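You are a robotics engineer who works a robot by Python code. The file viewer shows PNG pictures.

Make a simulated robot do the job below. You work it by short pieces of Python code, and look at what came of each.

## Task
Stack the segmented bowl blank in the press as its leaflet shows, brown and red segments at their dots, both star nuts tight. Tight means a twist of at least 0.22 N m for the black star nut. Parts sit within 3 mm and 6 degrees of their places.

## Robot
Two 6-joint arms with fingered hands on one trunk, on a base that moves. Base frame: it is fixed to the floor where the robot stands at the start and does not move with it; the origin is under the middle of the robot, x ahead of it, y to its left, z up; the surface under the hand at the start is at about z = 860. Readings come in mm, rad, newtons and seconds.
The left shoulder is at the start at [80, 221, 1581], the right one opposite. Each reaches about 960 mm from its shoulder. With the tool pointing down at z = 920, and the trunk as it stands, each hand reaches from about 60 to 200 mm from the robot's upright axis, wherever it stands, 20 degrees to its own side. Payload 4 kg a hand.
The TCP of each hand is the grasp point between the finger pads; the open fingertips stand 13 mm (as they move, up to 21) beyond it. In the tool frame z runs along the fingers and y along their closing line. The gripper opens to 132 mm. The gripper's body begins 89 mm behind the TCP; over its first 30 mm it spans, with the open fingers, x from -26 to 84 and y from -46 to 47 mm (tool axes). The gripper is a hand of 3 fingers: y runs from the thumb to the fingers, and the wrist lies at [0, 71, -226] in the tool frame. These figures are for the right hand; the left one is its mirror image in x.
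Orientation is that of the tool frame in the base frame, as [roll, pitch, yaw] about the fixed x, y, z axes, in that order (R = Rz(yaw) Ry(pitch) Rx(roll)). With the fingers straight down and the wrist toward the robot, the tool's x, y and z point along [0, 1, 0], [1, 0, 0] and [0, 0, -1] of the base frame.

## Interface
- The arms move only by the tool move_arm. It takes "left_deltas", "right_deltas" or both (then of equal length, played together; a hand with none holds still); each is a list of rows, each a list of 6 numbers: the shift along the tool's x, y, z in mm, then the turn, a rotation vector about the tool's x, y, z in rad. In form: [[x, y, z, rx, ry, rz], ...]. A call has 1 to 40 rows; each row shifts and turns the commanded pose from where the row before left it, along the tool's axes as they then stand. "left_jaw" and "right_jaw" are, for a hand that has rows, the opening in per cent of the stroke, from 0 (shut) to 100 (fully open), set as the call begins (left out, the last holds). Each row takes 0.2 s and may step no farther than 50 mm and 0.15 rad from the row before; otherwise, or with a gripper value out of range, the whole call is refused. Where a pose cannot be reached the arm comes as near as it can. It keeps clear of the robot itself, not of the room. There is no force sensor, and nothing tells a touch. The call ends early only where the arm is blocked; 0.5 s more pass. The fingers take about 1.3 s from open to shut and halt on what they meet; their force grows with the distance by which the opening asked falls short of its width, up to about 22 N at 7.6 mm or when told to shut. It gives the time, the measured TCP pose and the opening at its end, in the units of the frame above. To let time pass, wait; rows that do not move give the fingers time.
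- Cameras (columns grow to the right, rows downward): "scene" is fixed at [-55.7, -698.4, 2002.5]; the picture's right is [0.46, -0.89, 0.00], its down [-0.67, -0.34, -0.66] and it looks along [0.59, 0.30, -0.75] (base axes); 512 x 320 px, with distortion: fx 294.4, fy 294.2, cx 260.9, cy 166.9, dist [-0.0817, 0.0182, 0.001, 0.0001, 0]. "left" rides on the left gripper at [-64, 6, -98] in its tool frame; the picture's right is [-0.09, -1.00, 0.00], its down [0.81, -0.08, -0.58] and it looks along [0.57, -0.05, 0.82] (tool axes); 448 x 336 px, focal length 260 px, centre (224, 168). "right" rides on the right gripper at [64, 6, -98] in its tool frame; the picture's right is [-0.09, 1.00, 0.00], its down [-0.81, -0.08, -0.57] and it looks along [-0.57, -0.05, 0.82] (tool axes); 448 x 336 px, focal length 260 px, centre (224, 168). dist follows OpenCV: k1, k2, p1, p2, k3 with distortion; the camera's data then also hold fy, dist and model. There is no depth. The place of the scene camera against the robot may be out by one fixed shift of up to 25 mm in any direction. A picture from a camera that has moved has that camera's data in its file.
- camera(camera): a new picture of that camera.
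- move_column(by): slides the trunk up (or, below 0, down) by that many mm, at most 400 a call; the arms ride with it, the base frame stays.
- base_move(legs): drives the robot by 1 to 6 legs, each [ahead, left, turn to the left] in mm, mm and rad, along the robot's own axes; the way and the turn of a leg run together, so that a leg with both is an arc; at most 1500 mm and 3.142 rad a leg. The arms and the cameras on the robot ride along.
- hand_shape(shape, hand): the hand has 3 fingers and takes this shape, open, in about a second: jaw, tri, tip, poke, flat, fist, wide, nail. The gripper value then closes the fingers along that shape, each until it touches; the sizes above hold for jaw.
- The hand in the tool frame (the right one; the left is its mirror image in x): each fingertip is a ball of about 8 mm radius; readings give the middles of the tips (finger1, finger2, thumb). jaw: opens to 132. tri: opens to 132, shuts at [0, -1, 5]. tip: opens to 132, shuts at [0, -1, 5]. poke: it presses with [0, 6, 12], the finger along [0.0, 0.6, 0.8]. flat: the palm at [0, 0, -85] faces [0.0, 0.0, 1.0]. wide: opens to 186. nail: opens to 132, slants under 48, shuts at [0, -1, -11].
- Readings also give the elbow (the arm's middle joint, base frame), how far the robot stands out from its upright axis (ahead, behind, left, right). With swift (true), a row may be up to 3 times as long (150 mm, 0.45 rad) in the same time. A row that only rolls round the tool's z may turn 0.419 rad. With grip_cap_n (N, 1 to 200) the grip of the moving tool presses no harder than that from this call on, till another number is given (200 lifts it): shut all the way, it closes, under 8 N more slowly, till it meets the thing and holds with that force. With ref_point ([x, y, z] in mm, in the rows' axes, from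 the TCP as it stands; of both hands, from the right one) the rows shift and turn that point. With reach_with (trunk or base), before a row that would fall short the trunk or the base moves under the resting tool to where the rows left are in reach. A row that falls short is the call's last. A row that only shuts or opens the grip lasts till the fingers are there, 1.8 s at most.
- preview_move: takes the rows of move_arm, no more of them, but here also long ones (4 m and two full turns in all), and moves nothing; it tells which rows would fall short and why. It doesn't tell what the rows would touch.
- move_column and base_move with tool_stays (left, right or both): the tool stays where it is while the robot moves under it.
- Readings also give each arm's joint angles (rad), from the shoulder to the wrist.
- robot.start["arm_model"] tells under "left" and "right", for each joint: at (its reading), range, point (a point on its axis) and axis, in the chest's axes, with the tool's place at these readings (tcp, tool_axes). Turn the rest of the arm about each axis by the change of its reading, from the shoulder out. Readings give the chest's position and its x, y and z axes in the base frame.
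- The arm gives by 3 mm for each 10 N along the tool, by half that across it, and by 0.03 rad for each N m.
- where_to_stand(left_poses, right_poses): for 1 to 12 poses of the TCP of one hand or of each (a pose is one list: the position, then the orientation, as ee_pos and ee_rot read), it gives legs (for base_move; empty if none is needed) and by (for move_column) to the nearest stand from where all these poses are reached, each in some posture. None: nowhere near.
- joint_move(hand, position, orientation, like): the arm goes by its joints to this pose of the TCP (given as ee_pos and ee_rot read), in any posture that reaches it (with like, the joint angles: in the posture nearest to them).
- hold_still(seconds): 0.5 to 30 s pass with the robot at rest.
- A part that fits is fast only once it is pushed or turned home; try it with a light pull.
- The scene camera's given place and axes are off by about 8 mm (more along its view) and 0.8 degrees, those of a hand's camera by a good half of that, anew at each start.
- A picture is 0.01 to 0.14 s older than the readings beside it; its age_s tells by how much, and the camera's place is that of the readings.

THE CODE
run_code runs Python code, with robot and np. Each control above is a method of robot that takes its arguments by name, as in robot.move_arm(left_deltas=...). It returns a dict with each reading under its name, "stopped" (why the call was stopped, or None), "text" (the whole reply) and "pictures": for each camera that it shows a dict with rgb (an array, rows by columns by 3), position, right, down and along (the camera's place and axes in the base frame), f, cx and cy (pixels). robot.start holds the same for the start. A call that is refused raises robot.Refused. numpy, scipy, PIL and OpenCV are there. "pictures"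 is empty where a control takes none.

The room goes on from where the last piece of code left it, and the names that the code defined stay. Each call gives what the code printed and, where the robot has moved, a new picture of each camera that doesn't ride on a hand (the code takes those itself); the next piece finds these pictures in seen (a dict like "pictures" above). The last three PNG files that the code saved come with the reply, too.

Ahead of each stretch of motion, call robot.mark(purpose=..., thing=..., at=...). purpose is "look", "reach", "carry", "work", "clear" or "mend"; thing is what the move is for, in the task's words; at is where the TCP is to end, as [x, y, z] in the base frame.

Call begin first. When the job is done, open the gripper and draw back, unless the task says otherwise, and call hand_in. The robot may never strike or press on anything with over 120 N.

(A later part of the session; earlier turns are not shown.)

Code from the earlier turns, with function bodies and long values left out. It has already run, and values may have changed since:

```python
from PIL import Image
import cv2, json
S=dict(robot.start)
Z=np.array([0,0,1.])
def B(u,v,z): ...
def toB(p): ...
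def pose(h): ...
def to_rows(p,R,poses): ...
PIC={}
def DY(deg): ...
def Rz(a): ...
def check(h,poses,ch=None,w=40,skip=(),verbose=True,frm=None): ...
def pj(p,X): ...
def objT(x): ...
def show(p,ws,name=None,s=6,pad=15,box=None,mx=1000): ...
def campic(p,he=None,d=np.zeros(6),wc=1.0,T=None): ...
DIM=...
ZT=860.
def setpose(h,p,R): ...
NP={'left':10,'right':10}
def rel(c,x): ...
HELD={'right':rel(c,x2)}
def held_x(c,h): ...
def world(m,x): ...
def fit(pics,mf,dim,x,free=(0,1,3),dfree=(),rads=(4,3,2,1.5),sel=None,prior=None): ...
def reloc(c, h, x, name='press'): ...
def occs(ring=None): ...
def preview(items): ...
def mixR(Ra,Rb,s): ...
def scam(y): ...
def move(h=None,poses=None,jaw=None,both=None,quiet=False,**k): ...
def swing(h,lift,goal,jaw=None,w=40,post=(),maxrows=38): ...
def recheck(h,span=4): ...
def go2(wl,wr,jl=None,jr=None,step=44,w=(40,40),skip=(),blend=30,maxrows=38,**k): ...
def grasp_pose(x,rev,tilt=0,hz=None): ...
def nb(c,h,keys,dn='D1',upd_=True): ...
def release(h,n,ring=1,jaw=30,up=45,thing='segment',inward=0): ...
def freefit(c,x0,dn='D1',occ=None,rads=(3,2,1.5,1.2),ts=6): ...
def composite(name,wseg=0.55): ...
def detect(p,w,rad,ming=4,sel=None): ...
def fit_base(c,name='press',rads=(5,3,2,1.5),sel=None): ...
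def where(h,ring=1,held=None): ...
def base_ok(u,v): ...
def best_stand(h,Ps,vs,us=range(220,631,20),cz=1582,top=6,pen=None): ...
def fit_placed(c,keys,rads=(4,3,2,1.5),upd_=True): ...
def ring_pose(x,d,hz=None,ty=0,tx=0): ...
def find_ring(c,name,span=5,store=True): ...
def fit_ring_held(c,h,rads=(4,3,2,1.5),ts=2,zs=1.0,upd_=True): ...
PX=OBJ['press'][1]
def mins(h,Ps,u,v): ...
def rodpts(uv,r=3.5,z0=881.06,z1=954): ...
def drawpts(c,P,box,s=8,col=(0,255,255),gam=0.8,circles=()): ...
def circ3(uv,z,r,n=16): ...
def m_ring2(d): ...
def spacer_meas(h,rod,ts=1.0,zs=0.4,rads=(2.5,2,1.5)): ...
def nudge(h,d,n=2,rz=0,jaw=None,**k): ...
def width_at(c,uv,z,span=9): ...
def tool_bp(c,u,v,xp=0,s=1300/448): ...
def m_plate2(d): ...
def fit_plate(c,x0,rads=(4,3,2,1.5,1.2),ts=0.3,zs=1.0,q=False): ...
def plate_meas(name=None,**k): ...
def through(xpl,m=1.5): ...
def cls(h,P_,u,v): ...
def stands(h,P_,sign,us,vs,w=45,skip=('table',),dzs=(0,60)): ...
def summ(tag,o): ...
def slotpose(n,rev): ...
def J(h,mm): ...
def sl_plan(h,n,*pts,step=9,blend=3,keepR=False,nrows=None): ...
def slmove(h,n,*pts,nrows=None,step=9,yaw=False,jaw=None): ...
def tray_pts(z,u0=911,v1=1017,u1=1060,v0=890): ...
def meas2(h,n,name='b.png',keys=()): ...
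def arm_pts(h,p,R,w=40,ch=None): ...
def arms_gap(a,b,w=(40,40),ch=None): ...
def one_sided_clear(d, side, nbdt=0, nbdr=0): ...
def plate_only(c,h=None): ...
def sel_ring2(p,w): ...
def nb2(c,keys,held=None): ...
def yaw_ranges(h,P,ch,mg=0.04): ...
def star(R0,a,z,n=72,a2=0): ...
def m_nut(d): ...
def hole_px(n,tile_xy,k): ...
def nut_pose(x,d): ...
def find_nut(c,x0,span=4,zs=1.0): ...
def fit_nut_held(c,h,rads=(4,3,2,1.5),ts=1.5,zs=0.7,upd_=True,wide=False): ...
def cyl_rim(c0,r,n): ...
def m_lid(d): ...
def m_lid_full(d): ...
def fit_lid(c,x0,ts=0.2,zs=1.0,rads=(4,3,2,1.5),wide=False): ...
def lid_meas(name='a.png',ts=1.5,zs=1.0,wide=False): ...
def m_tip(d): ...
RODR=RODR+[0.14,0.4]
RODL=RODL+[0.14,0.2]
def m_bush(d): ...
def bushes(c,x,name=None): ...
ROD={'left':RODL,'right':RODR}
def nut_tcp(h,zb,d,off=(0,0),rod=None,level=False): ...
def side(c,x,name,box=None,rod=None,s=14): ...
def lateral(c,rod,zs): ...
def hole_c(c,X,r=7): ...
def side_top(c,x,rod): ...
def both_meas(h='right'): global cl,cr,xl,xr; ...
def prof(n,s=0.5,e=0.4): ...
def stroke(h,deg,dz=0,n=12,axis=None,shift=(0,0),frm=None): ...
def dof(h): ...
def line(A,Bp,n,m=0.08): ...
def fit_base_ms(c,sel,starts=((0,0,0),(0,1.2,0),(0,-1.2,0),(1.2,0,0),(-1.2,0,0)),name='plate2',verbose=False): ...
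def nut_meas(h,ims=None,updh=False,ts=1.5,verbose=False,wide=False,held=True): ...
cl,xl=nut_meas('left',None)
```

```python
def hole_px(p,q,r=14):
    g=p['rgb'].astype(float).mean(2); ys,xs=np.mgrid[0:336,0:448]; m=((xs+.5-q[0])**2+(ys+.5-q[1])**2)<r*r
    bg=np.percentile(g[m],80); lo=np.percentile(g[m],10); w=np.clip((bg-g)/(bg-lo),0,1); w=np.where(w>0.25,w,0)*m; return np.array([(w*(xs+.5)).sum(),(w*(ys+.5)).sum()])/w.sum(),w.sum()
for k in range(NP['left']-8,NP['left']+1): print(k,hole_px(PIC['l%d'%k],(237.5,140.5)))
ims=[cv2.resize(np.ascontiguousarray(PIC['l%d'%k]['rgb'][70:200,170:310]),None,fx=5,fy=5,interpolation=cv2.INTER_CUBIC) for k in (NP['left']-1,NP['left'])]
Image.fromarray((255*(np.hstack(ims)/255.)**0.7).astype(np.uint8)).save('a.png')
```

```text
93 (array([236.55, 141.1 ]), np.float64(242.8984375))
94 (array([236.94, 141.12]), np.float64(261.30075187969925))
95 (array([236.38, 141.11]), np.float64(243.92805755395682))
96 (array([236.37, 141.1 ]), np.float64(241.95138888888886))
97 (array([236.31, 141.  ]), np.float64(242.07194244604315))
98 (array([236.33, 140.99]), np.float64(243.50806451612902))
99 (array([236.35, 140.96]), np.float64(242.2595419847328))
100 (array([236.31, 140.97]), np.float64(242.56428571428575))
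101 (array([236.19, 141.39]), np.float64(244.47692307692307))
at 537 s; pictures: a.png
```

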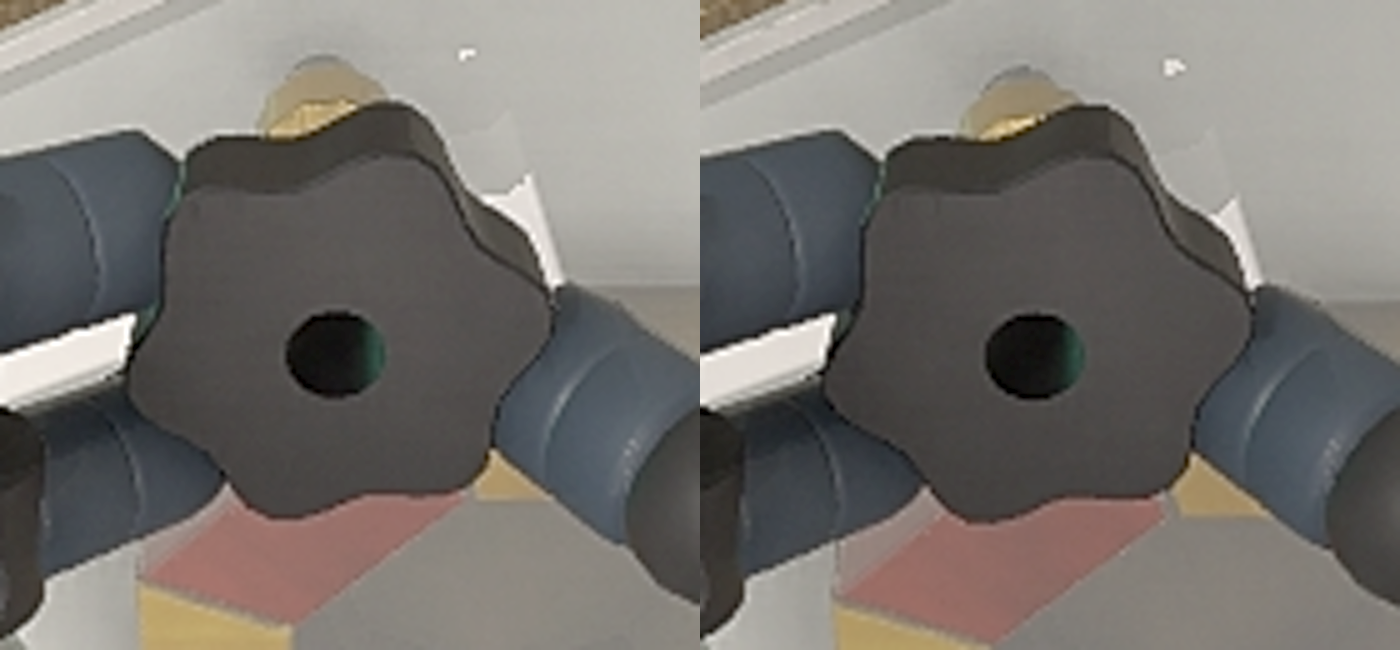

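```python
for k in range(78,102):
    p=PIC['l%d'%k]; print(k,toB(p['tcp'][0]),p['tips'][2])
```

```text
78 [713.47  40.38 930.8 ] [0.2, -19.5, 4.1]
79 [717.68  36.19 931.  ] [0.2, -19.5, 4.1]
80 [719.84  35.24 931.4 ] [0.2, -19.5, 4.1]
81 [719.33  36.15 921.5 ] [0.2, -19.5, 4.1]
82 [717.91  37.47 921.8 ] [0.2, -19.5, 4.1]
83 [717.37  36.64 975.  ] [0.4, -26.6, 4.2]
84 [861.82 350.23 882.  ] [0.1, -35.2, 3.8]
85 [863.49 346.41 878.3 ] [0.1, -35.2, 3.8]
86 [863.3  346.36 878.  ] [0.5, -19.8, 3.2]
87 [814.48 309.22 999.3 ] [-0.2, -20.5, 3.8]
88 [632.04 529.65 998.8 ] [-0.1, -20.7, 4.8]
89 [ 767.86  119.84 1012.4 ] [-0.1, -20.7, 4.8]
90 [ 767.92  120.05 1012.5 ] [-0.1, -20.7, 4.8]
91 [ 767.92  120.05 1012.5 ] [-0.1, -20.7, 4.8]
92 [ 767.82  120.03 1012.6 ] [-0.1, -20.7, 4.8]
93 [ 767.82  120.03 1012.5 ] [-0.4, -20.2, 3.2]
94 [ 767.84  119.93 1012.6 ] [-0.4, -20.2, 3.2]
95 [ 768.85  119.54 1012.1 ] [-0.4, -20.2, 3.2]
96 [ 768.58  120.3  1012.  ] [-0.4, -20.2, 3.2]
97 [770.53 116.13 980.1 ] [-0.4, -20.2, 3.2]
98 [770.53 116.13 980.1 ] [-0.4, -20.2, 3.2]
99 [770.06 116.84 975.4 ] [-0.4, -20.2, 3.2]
100 [768.54 118.65 972.5 ] [-0.4, -20.2, 3.2]
101 [768.74 117.27 968.7 ] [-0.4, -20.2, 3.2]
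at 537 s; pictures: none, as the robot has not moved
```

```python
def freefit(c,x0,ts=8,zs=5):
    x=np.array(x0,float)
    for it in range(3):
        x,_,i=fit([c],m_nut,DIM['nut'],x,range(6),rads=(3,2,1.5),prior=lambda y:np.r_[(y[4:6]-x0[4:6])/ts,(y[2]-x0[2])/zs])
    t,Ro=objT(x); ax=toB(Ro[:,2]); return x,i,np.degrees(ax[:2]),toB(t+Ro[:,2]*20.05)
c85=campic(PIC['l85'],wc=0.5); x85=np.array([863.5,347,ZT,0]); 
best=None
for yw in range(0,60,10):
    try:
        x,i=find_nut(c85,[864,348,ZT,yw],span=5,zs=0.1)
        if best is None or i['inl']>best[1]['inl']: best=(x,i)
    except Exception as e: print(e)
x85=np.r_[best[0],0,0]; x,i,ax,top=freefit(c85,x85); print('table: known',x85,'free',x,'axis lean',ax,'top',top-x85[:3]-[0,0,20.05],i['n'],i['inl'],i['med'],i['sd'])
for k in (86,87,88,89,93,97,99,100,101):
    c=campic(PIC['l%d'%k],wc=0.5); x0=held_x(c,'left'); x,i,ax,top=freefit(c,x0); tl,Rl=rel(c,x)
    print(k,'bottom in tool',tl,'top in tool',tl+Rl[:,2]*20.05,'axis in tool deg',np.degrees(Rl[:2,2]),i['n'],i['inl'],i['med'])
tl,Rl=HELD['left']; print('HELD',tl,tl+Rl[:,2]*20.05,np.degrees(Rl[:2,2]))
for nm,xx in (('known',x85),('free',freefit(c85,x85)[0])):
    tl,Rl=rel(c85,xx); print(nm,tl,tl+Rl[:,2]*20.05,np.degrees(Rl[:2,2]))
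```

```text
nut [862.73 349.3  859.66   0.58] in tool [-0.65  1.81 18.84] 35 19 0.44
nut [864.78 350.29 859.65  13.38] in tool [-2.91  1.54 18.85] 38 21 0.44
nut [862.46 348.99 859.62  32.35] in tool [-0.26  1.69 18.88] 105 58 0.41
nut [862.46 349.   859.62  32.36] in tool [-0.26  1.69 18.88] 106 59 0.42
nut [862.46 348.99 859.62  32.35] in tool [-0.26  1.69 18.88] 105 58 0.41
nut [862.46 348.99 859.62  32.35] in tool [-0.26  1.69 18.88] 105 58 0.4
table: known [862.46 349.   859.62  32.36   0.     0.  ] free [863.63 349.97 860.85  32.74  -0.37  -2.64] axis lean [-2.42 -1.12] top [0.32 0.58 1.21] 104 83 0.22 [0.27 0.25 0.35 0.41 0.57 0.48]
86 bottom in tool [-2.47  1.52 18.48] top in tool [-2.96  2.7  -1.53] axis in tool deg [-1.4   3.38] 95 61 0.31
87 bottom in tool [-4.62  1.24 17.59] top in tool [-3.6   1.12 -2.43] axis in tool deg [ 2.91 -0.32] 97 80 0.21
88 bottom in tool [-4.62  1.47 17.25] top in tool [-3.9   1.57 -2.79] axis in tool deg [2.06 0.27] 98 66 0.31
89 bottom in tool [-4.59  1.2  17.43] top in tool [-4.17  1.53 -2.62] axis in tool deg [1.19 0.94] 95 73 0.18
93 bottom in tool [-4.7   1.14 17.28] top in tool [-4.11  2.25 -2.73] axis in tool deg [1.66 3.18] 94 66 0.29
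97 bottom in tool [-4.76  1.27 17.22] top in tool [-4.14  2.35 -2.79] axis in tool deg [1.79 3.1 ] 93 69 0.3
99 bottom in tool [-4.79  1.25 17.13] top in tool [-4.18  2.37 -2.88] axis in tool deg [1.74 3.17] 92 66 0.28
100 bottom in tool [-4.46  1.62 17.15] top in tool [-4.49  1.98 -2.89] axis in tool deg [-0.07  1.03] 91 68 0.17
101 bottom in tool [-5.08  1.33 16.34] top in tool [-4.28  2.38 -3.67] axis in tool deg [2.3  2.98] 94 64 0.29
HELD [-4.54  1.24 17.5 ] [-4.13  1.49 -2.54] [1.16 0.74]
known [-0.26  1.69 18.88] [-0.27  1.8  -1.17] [-0.02  0.33]
free [-1.77  1.9  17.64] [-0.86  2.13 -2.38] [2.62 0.67]
at 537 s; pictures: none, as the robot has not moved
```

```python
def relocpic(k,h='left'):
    c=campic(PIC[k],wc=0.5); x=held_x(c,h); t,Ro=objT(x)
    sp=np.array([B(PX[0],PX[1],950),B(PX[0],PX[1],963),B(*RODL,930),B(*RODR,930),B(*RODL,952),B(*RODR,952),t+Ro@[0,0,14]]); sr=np.array([13,19,11.5,11.5,21,21,21])
    def sel(p,w):
        o=p['position']; d=w[0]-o; d/=np.linalg.norm(d,axis=1)[:,None]; v=sp-o; tt=d@v.T; return ~((((v*v).sum(1)[None]-tt*tt)<sr**2)).any(1)
    c['occ']=occs(); xp,ip=fit_base_ms(c,sel); keep=pose(h); c=reloc(c,h,xp,'plate2'); setpose(h,*keep); return c
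c=relocpic('l93'); 
box=(216,62,256,108); s=22
im=cv2.resize(np.ascontiguousarray(c['rgb'][box[1]:box[3],box[0]:box[2]]),None,fx=s,fy=s,interpolation=cv2.INTER_CUBIC)
for P,col in ((circ3(RODL,954.7,3),(255,0,255)),(circ3(RODL,952,3.85),(0,255,0)),(circ3(RODL,935.5,3.85),(0,255,255)),(circ3(RODL,935.5,8.2),(255,0,0))):
    for q in (pj(c,P)-box[:2])*s: cv2.circle(im,tuple(((q-.5)*16).astype(int).tolist()),40,col,-1,cv2.LINE_AA,4)
Image.fromarray(im).save('a.png'); print(lateral(c,RODL,[938,941,944,947]))
```

```text
plate off [-0.3  -0.16  0.33  0.06 -0.02 -0.  ] 206 177 0.13
(array([ 0.97, -0.25]), array([[-4.9 ,  5.  ],
       [-4.85,  4.65],
       [-4.2 ,  4.5 ],
       [-3.6 ,  4.3 ]]))
at 537 s; pictures: a.png
```

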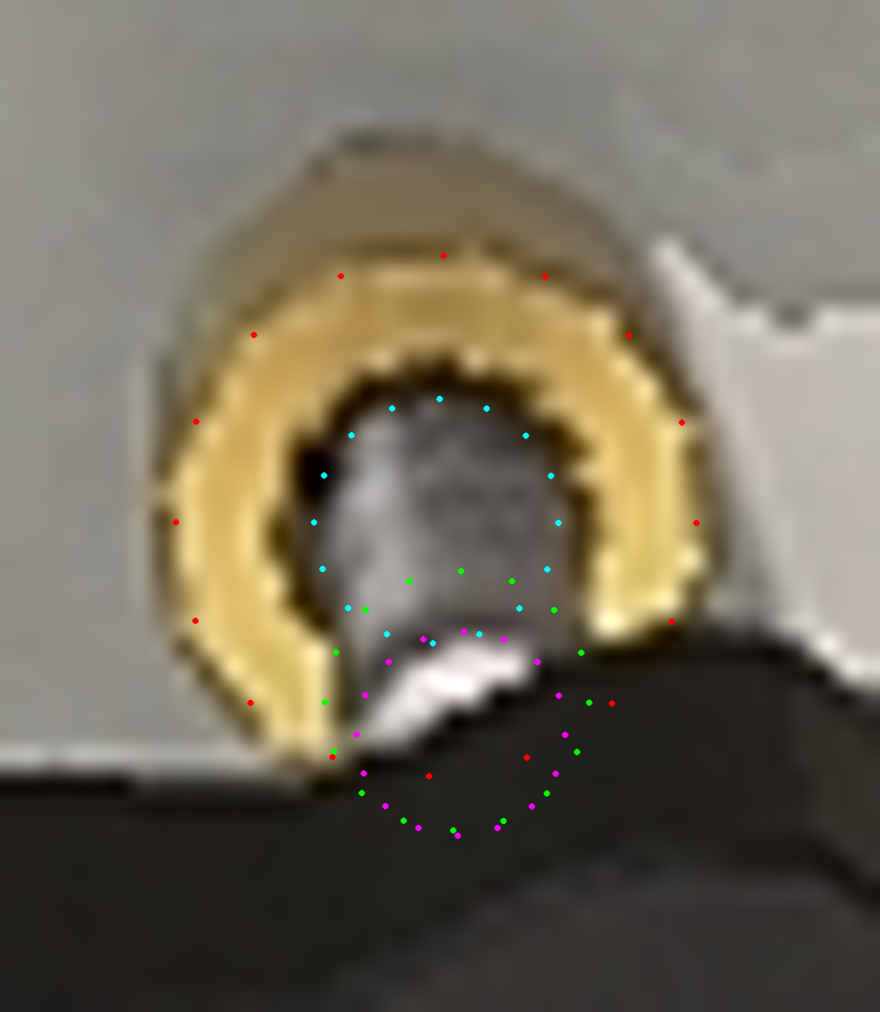

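```python
nudge('left',[0.55,0.95,-0.8],2)
cl,xl=nut_meas('left',None); print(S['left_fingertips'],hole_px(cl,(237.5,140.5)))
```

```text
left t 537.7 atB [769.16 117.67 966.3 ] err [-0.95 -2.01 -2.29] 0.002 w 28.2
nut held [771.02 122.88 949.07  49.45  -1.29  -1.94] in tool [-4.69  1.19 16.95] change [ 0.11  0.11  0.55 -0.83 -0.76 -0.5 ] 94 62 0.32
  plate off [ 0.21 -0.22 -0.68  0.04 -0.02 -0.01] 208 182 0.18
>> left nut - rod [ 0.01 -0.24] bottom z 949.2 yaw 50.2 tilt [-0.51 -1.45]
[[-11.9, 21.1, 4.0], [12.1, 17.8, 3.7], [-0.4, -20.2, 3.2]] (array([236.54, 141.26]), np.float64(242.81395348837208))
at 538 s; pictures: scene
```

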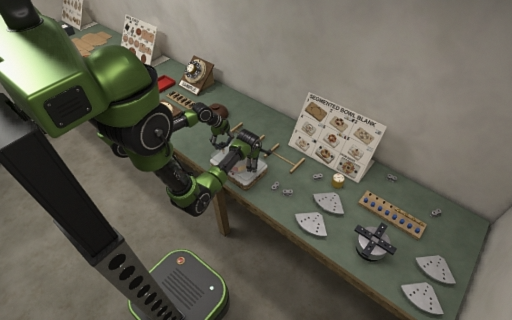

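```python
nudge('left',[0.1,0.3,-9.3],4)
cl,xl=nut_meas('left','a.png'); print(S['left_fingertips'],hole_px(cl,(237.5,140.5)))
cr,xr=nut_meas('right','b.png')
```

```text
left t 538.9 atB [768.38 118.42 956.9 ] err [-1.42 -0.23 -0.53] 0.003 w 28.2
nut held [770.37 122.44 939.59  50.02   0.36  -0.8 ] in tool [-4.14  0.65 17.26] change [ 0.33 -0.63  0.24 -0.2   0.84  0.58] 97 63 0.28
  plate off [-0.73  0.14 -0.54  0.03  0.01 -0.03] 225 192 0.19
>> left nut - rod [ 0.07 -0.28] bottom z 939.9 yaw 50.2 tilt [-0.47 -1.36]
[[-11.9, 21.1, 4.0], [11.3, 16.5, 3.7], [0.3, -21.0, 3.4]] (array([239.19, 144.11]), np.float64(170.2421875))
nut held [769.67 -82.36 939.59 -27.67  -0.44  -0.96] in tool [-2.64  2.63 14.81] change [-0.09 -0.13  0.    0.15 -0.26 -0.04] 97 83 0.22
  plate off [-0.96  0.21 -0.1   0.03 -0.02  0.  ] 193 146 0.25
>> right nut - rod [-0.12  0.74] bottom z 939.7 yaw -27.9 tilt [-0.17 -0.92]
at 539 s; pictures: scene, a.png, b.png
```

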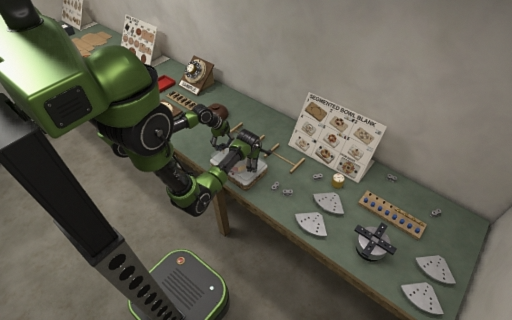

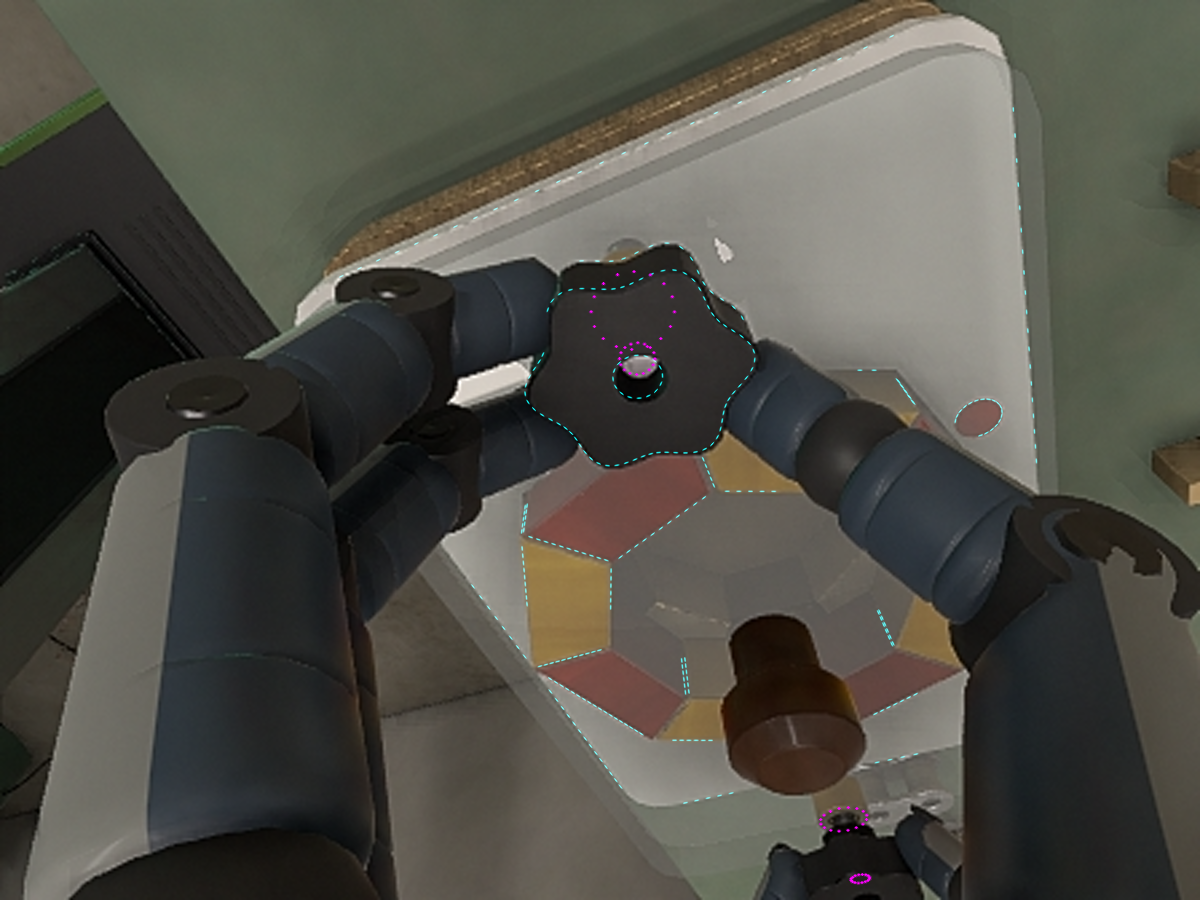

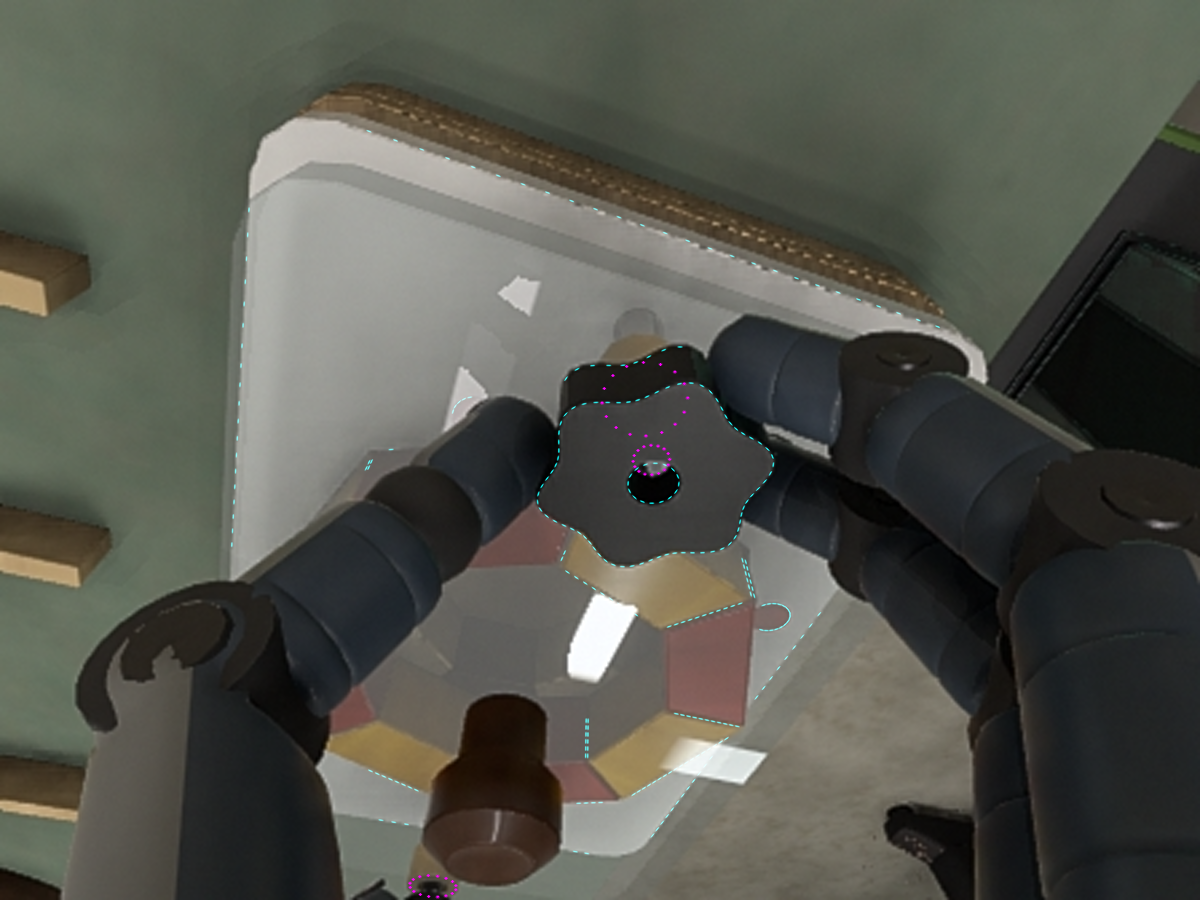

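```python
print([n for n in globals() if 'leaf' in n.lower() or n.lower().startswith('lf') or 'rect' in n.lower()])
import glob,os
print(sorted(glob.glob('*.png')))
Cc=np.array([B(1070,-497,ZT),B(1070,-63,ZT),B(1070+147,-63,ZT+268),B(1070+147,-497,ZT+268)])
g=np.array([Cc[0]+(Cc[1]-Cc[0])*a+(Cc[3]-Cc[0])*b for a in np.linspace(0,1,12) for b in np.linspace(0,0.45,6)])
res=[]
for k,p in PIC.items():
    if k[0]=='s': continue
    try:
        d=g-np.array(p['position']); z=d@np.array(p['along']); q=pj({**p,'position':np.array(p['position']),'right':np.array(p['right']),'down':np.array(p['down']),'along':np.array(p['along'])},g)
        ok=(z>0)&(q[:,0]>0)&(q[:,0]<448)&(q[:,1]>0)&(q[:,1]<336)
        if ok.sum()>10: res.append((round(float((ok/np.maximum(z,50)**2).sum()*1e4),2),k,int(ok.sum())))
    except Exception as e: pass
print(sorted(res)[::-1][:12])
```

```text
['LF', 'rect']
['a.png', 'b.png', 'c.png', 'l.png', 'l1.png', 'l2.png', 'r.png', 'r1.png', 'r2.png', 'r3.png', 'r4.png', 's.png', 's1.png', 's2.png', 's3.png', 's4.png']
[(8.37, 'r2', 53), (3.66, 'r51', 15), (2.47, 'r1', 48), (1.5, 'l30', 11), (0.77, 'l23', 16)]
at 539 s; pictures: none, as the robot has not moved
```

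```python
im=Image.fromarray(np.array(PIC['r2']['rgb'])); im.resize((1344,1008),Image.LANCZOS).save('a.png')
im=Image.fromarray(np.array(PIC['r1']['rgb'])); im.resize((1344,1008),Image.LANCZOS).save('b.png')
```

```text
at 539 s; pictures: a.png, b.png
```

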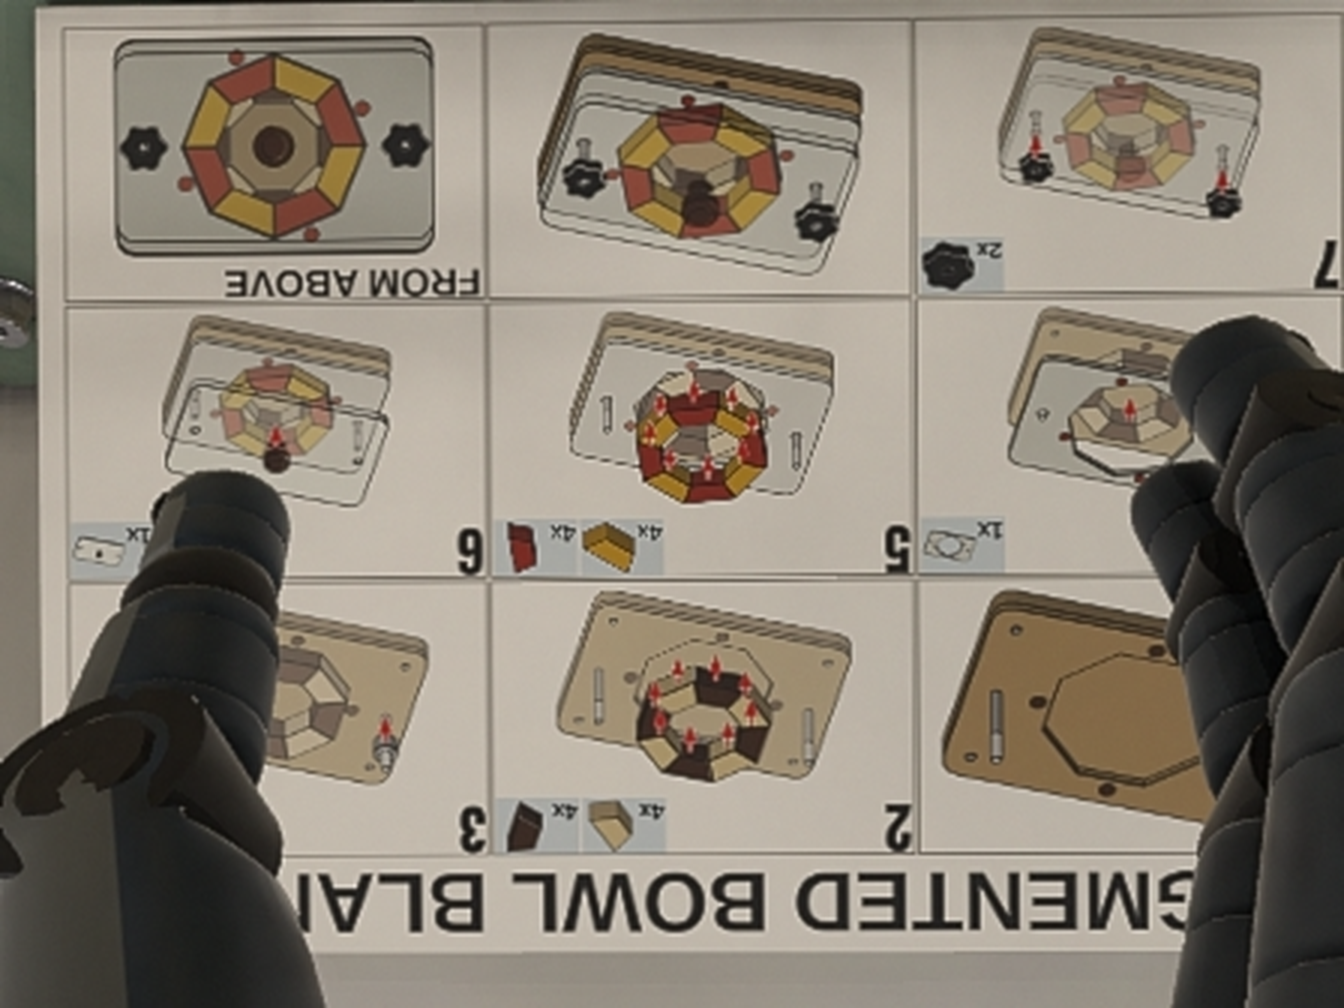

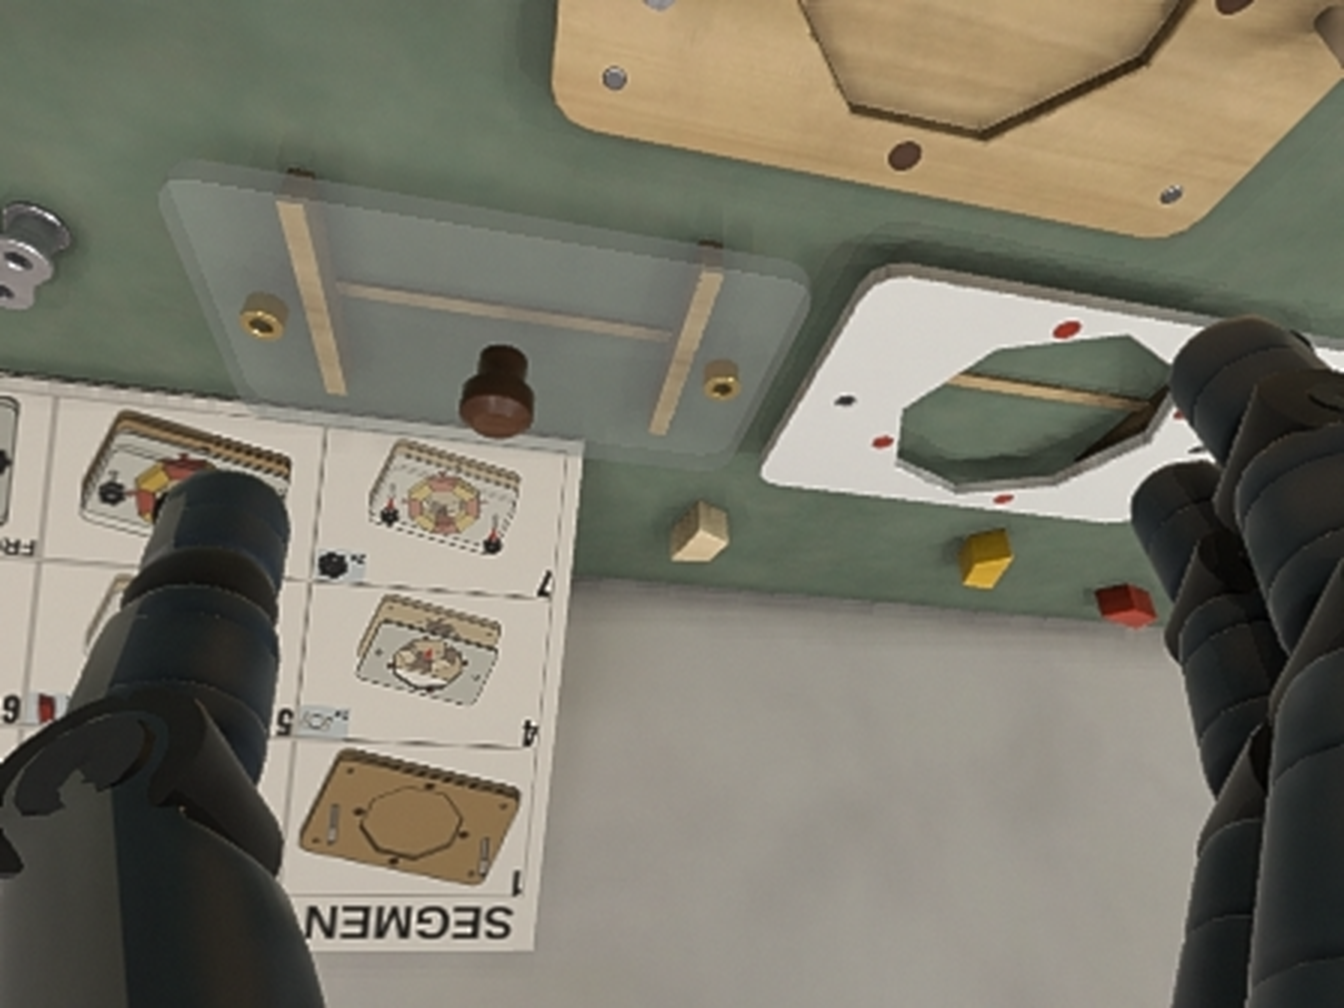

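```python
def back(h,d1,z,n,frm=None,off=(0,0)):
    p,R=frm or pose(h); d0=dof(h); P1=B(ROD[h][0]+off[0],ROD[h][1]+off[1],z); Rv=DY(d0); out=[]
    for s in prof(n): out.append((p+(P1-p)*s, Rz(np.radians((d1-d0)*s))@mixR(R,Rv,s)))
    return out
al=stroke('left',-120,-1.5,16); ar=[pose('right')]+back('right',-37,958,15)
rows=np.array(to_rows(*pose('right'),ar)); print(np.abs(rows).max(0),np.abs(np.array(to_rows(*pose('left'),al))).max(0))
print(check('right',ar,w=52,skip=('rodR','plate2')),check('left',al,w=27,skip=('rodL','plate2')),arms_gap(al,ar,(27,52)))
```

```text
[0.25 0.18 0.26 0.   0.   0.15] [0.16 0.7  0.1  0.   0.   0.14]
right rows 16 dq 0.19 margin 0.07 clear 29 ('knob', 27, 8) q [-0.08, 0.48, 0.95, 0.49, -1.94, 0.82]
left rows 16 dq 0.18 margin 0.11 clear 32 ('knob', 27, 7) q [-0.2, 0.56, 0.81, 0.47, -1.9, 0.75]
True True [122. 117. 106.  96.  88.  81.  77.  75.  75.  77.  82.  88.  94.  79.  68.  63.]
at 539 s; pictures: none, as the robot has not moved
```

```python
def prev_rows(a):
    tx=robot.preview_move(**a)['text']; ok='every row is in reach' in tx
    if not ok: print(tx)
    return ok
ar=[pose('right')]+back('right',-38,958,16); al=stroke('left',-120,-1.5,17)
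assert preview({'left':al,'right':ar})
robot.mark(purpose='work',thing='black star nuts',at=[float(v) for v in al[-1][0]])
move(both={'left':(al,None),'right':(ar,J('right',52))})
def onrod(h,c,yaw0,z0=940,span=30,name=None):
    # nut is coaxial with its rod: fit yaw and height (and a little lateral play)
    best=None
    for dy in np.arange(-span,span+1,10):
        x=np.array([ROD[h][0],ROD[h][1],z0,yaw0+dy,0,0],float)
        try: x,_,i=fit([dict(c,occ=[])],m_nut,DIM['nut'],x,range(4),rads=(5,3,2,1.5),prior=lambda y:np.r_[(y[:2]-ROD[h])/0.25])
        except Exception as e: continue
        if best is None or i['inl']>best[1]['inl']: best=(x,i)
    x,i=best; x[3]=(x[3]-yaw0+30)%60-30+yaw0
    print('>> %s nut: off %s z %.2f yaw %.1f | hand d %.1f rel %.1f, in tool %s'%(h,x[:2]-ROD[h],x[2],x[3],dof(h),(x[3]-dof(h)+30)%60-30,rel(c,x)[0]),i['n'],i['inl'],i['med'])
    if name: Image.fromarray(show(dict(c,occ=[]),world(m_nut(DIM['nut']),x),box=(0,0,448,336),mx=1000)).save(name)
    return x
cr,_=nut_meas('right',None,held=False); xr=onrod('right',cr,-27.9,940,10,'a.png')
cl,_=nut_meas('left',None,held=False); xl=onrod('left',cl,50.2-120,940,20,'b.png')
```

```text
left t 543.3 atB [766.51 125.48 956.  ] err [-0.53 -1.02  0.14] 0.006 w 27.5
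right t 543.3 atB [768.74 -80.93 956.  ] err [-2.03  2.26 -2.  ] 0.007 w 52.0
  plate off [-1.1  -0.25  0.4  -0.01  0.01  0.01] 123 91 0.23
>> right nut: off [-0.1  -0.16] z 940.12 yaw -27.6 | hand d -38.3 rel 10.7, in tool [-1.5   1.64 15.51] 103 86 0.18
  plate off [-0.48 -0.1   0.26  0.04  0.01 -0.01] 92 77 0.2
>> left nut: off [-0.49  0.43] z 938.62 yaw -69.2 | hand d 32.1 rel 18.7, in tool [-4.21  0.48 17.24] 102 72 0.4
at 543 s; pictures: scene, a.png, b.png
```

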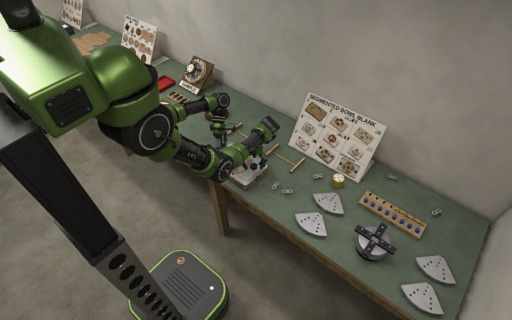

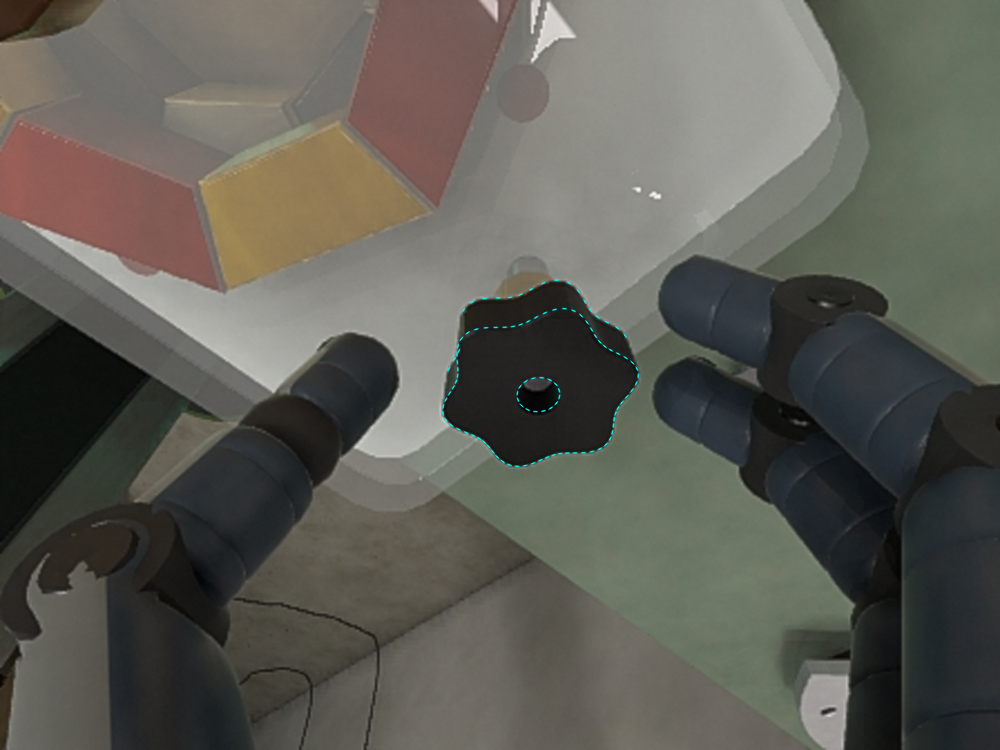

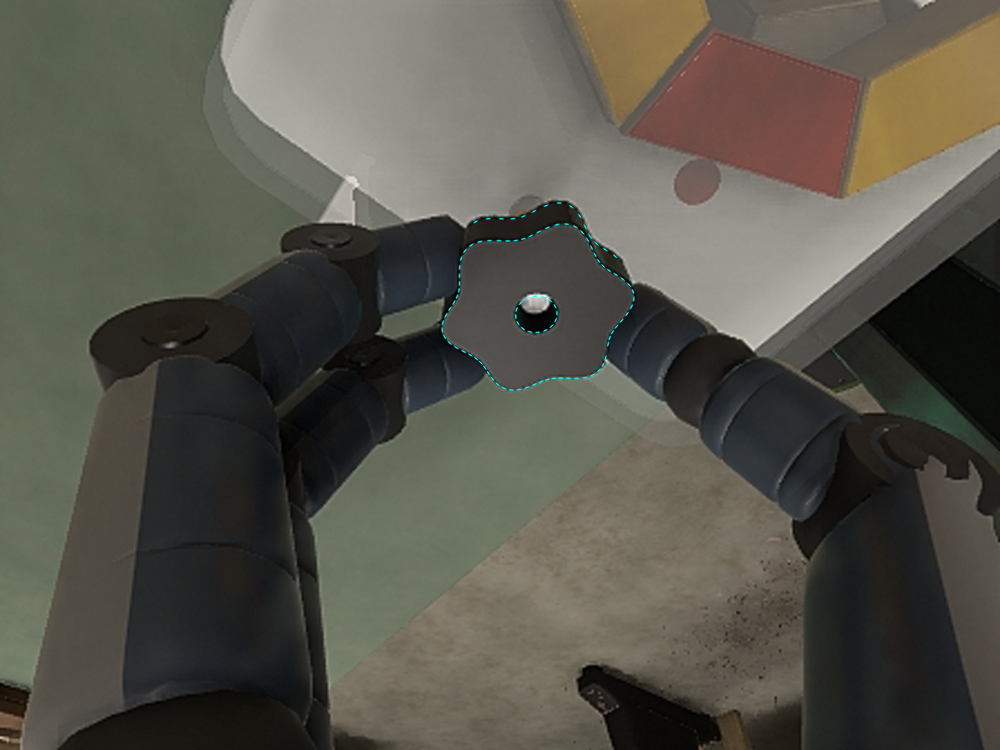

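```python
WR8=np.array([0.35,0.75,1,1,1,1,0.75,0.35])
def roll_rows(h,deg,P1=None,pre=None,nz=1,level=False,W=WR8,dz=0):
    # rows: nz waiting rows (first may carry the shift 'pre'), then pure rolls; the end rows carry the rest of the shift
    p,R=pose(h); ps=[]
    if pre is not None: p=p+pre
    ps+=[(p,R)]*nz; w=W/W.sum()*np.radians(deg); D=(P1-p) if P1 is not None else dz*Z
    for k,a in enumerate(w):
        R=R@Rz(-a)
        if k in(0,len(w)-1): p=p+D/2
        if level and k==len(w)-1:
            y=toB(R[:,1]); R=DY(np.degrees(np.arctan2(y[1],y[0])))
        ps.append((p,R))
    return ps
def exact(rows): return [[0. if abs(v)<1e-7 else float(v) for v in r] for r in rows]
_to_rows=to_rows
def to_rows(p,R,poses): return exact(_to_rows(p,R,poses))
DS={'left':(152,30),'right':(-37,-157)}; NZ={'left':938.6,'right':940.1}; NY={'left':-69.2,'right':-27.6}; TURN={'left':119.4,'right':91.6}; HT={'left':17.8,'right':17.3}
def cyc(hs,hb,pitch=1.25,cap=15,deg=None,W=WR8,nz=2,dback=None):
    p,R=pose(hs); pre=B(*ROD[hs],NZ[hs]+HT[hs])-p; deg=(DS[hs][1]-dof(hs)) if deg is None else deg
    a=roll_rows(hs,deg,pre=pre,nz=nz,dz=deg/360*pitch,W=W)
    b=roll_rows(hb,(DS[hb][0] if dback is None else dback)-dof(hb),P1=B(*ROD[hb],NZ[hb]+HT[hb]),nz=nz,level=True,W=W)
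    it={hs:a,hb:b}; g=arms_gap(it['left'],it['right'],(50,50)).min(); assert g>25
    assert preview(it)
    robot.mark(purpose='work',thing='black star nuts',at=[float(v) for v in a[-1][0]])
    move(both={hs:(a,0),hb:(b,J(hb,52))},grip_cap_n=cap)
    for h,dg in ((hs,deg),(hb,0)):
        c,_=nut_meas(h,None,held=False); x=onrod(h,c,NY[h]+dg,NZ[h],30 if dg else 10,'a.png' if h=='left' else 'b.png')
        TURN[h]+=NY[h]-x[3]; NY[h]=x[3]; NZ[h]=x[2]; NLOG.append((h,S['t'],dof(h),TURN[h],x[2],dg)); print('   total turn %.0f'%TURN[h],'w',S[h+'_gripper_width'],S[h+'_fingertips'])
NLOG=[]
cyc('right','left')
```

```text
right t 546.8 atB [770.85 -84.46 955.8 ] err [ 0.08 -1.27 -1.19] 0.006 w 27.5
left t 546.8 atB [770.46 125.23 955.1 ] err [-0.31  2.01 -1.3 ] 0.010 w 51.8
  plate off [-0.12  0.16 -0.33  0.03 -0.01 -0.  ] 209 144 0.27
>> right nut: off [-0.15  0.45] z 939.62 yaw -130.3 | hand d -157.2 rel 26.9, in tool [-1.97  0.55 16.64] 97 62 0.32
   total turn 194 w 27.5 [[12.2, 21.1, 4.8], [-12.4, 22.1, 4.6], [0.9, -21.8, 3.9]]
  plate off [-0.16  0.59 -0.38  0.06  0.01  0.01] 207 182 0.13
>> left nut: off [ 0.41 -0.38] z 940.62 yaw -69.3 | hand d 151.9 rel 18.8, in tool [ 2.08 -1.44 15.12] 104 90 0.15
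   total turn 119 w 51.8 [[-11.9, 34.0, 5.1], [12.9, 34.1, 4.8], [0.1, -35.2, 3.5]]
at 547 s; pictures: scene, b.png, a.png
```

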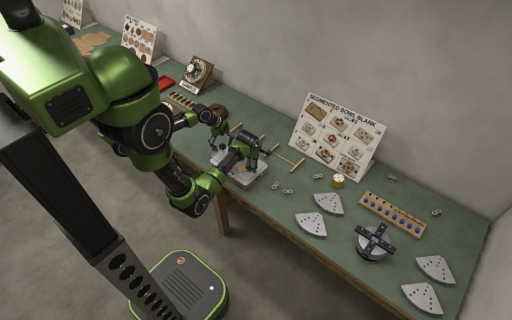

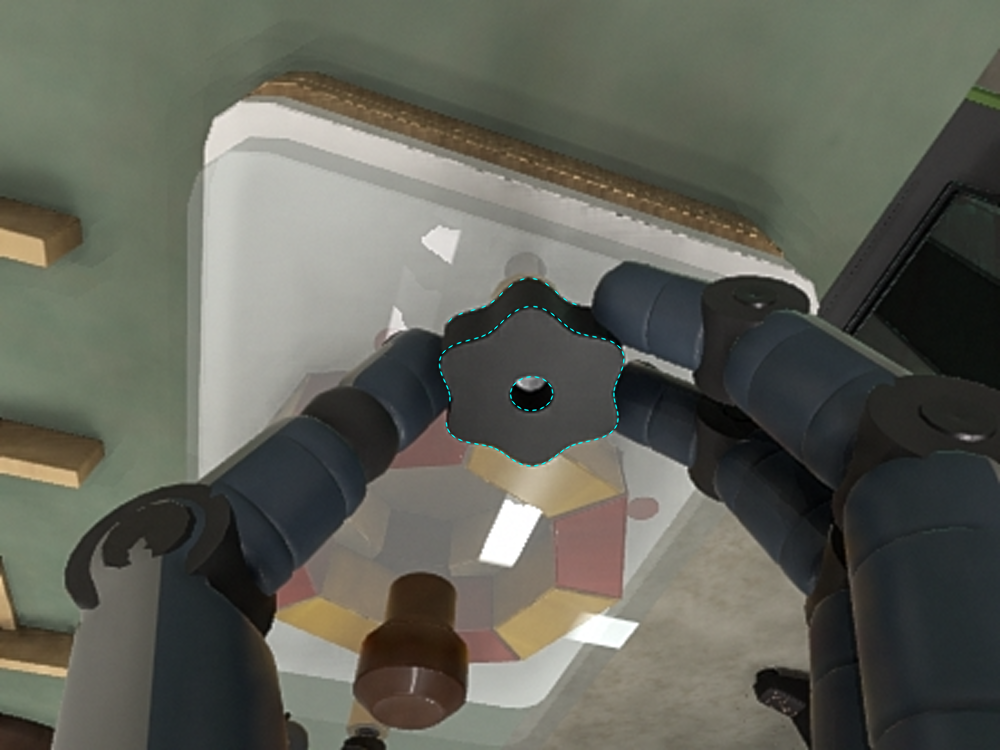

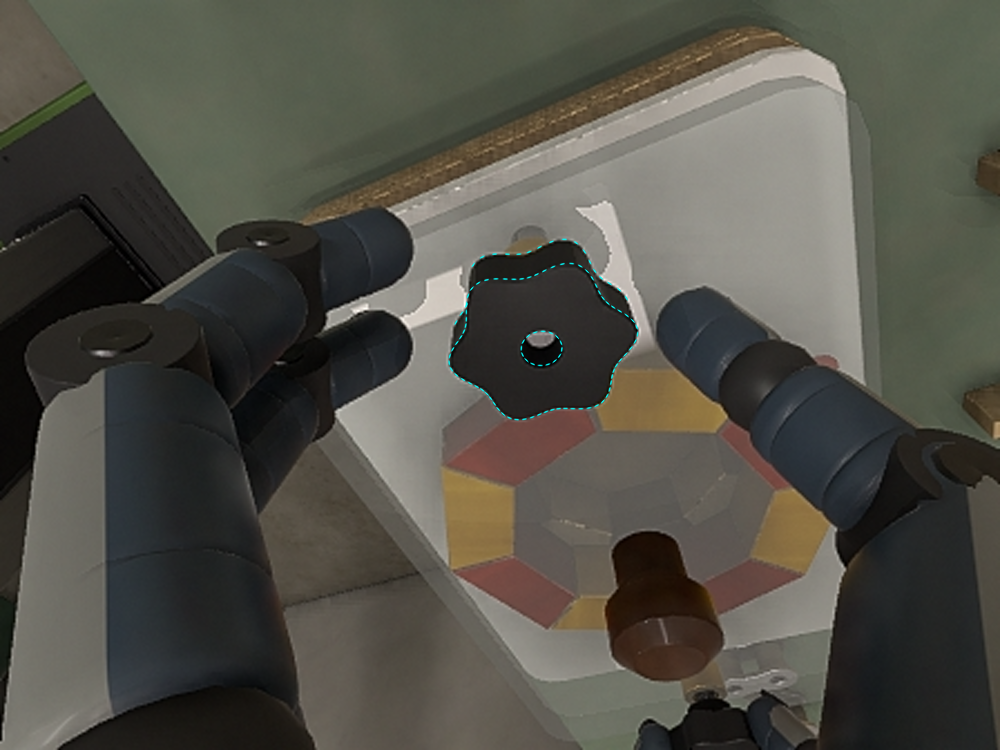

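```python
cyc('left','right'); cyc('right','left')
```

```text
left t 549.8 atB [770.82 122.23 956.1 ] err [ 0.04 -0.98 -1.9 ] 0.009 w 27.3
right t 549.8 atB [771.17 -80.8  957.4 ] err [0.4  2.38 0.48] 0.012 w 51.7
  plate off [-0.73 -0.92  0.22  0.07  0.02 -0.01] 88 71 0.22
>> left nut: off [-0.36  0.3 ] z 938.87 yaw -161.9 | hand d 29.6 rel -11.5, in tool [ 0.53 -1.33 17.35] 91 64 0.39
   total turn 212 w 27.3 [[-11.9, 18.2, 5.1], [11.6, 17.7, 5.0], [0.2, -24.9, 4.6]]
  plate off [-0.07  0.2   0.18  0.01  0.01  0.01] 139 93 0.29
>> right nut: off [-0.   -0.09] z 939.85 yaw -130.6 | hand d -36.7 rel 26.1, in tool [-1.53  1.4  16.55] 98 81 0.18
   total turn 195 w 51.7 [[11.2, 33.7, 4.7], [-12.4, 33.9, 5.2], [-1.2, -34.6, 3.9]]
right t 553.2 atB [770.95 -80.75 957.3 ] err [0.18 2.44 0.57] 0.010 w 26.3
left t 553.2 atB [767.63 122.75 956.8 ] err [-3.15 -0.46  0.13] 0.008 w 52.2
  plate off [-0.42  0.39  0.42  0.07 -0.    0.01] 210 163 0.24
>> right nut: off [-0.05  0.48] z 939.25 yaw -230.8 | hand d -157.1 rel -13.7, in tool [ 1.89  0.35 16.94] 100 64 0.37
   total turn 295 w 26.3 [[12.4, 20.5, 5.3], [-11.8, 18.0, 4.1], [0.8, -22.0, 4.2]]
  plate off [-0.33  0.42 -1.03  0.01  0.01 -0.  ] 191 172 0.17
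>> left nut: off [ 0.39 -0.44] z 940.29 yaw -161.5 | hand d 152.3 rel -13.8, in tool [-1.77 -2.51 16.97] 94 77 0.21
   total turn 212 w 52.2 [[-12.1, 33.9, 5.5], [11.6, 34.5, 4.5], [0.7, -35.2, 4.3]]
at 553 s; pictures: scene, b.png, a.png
```

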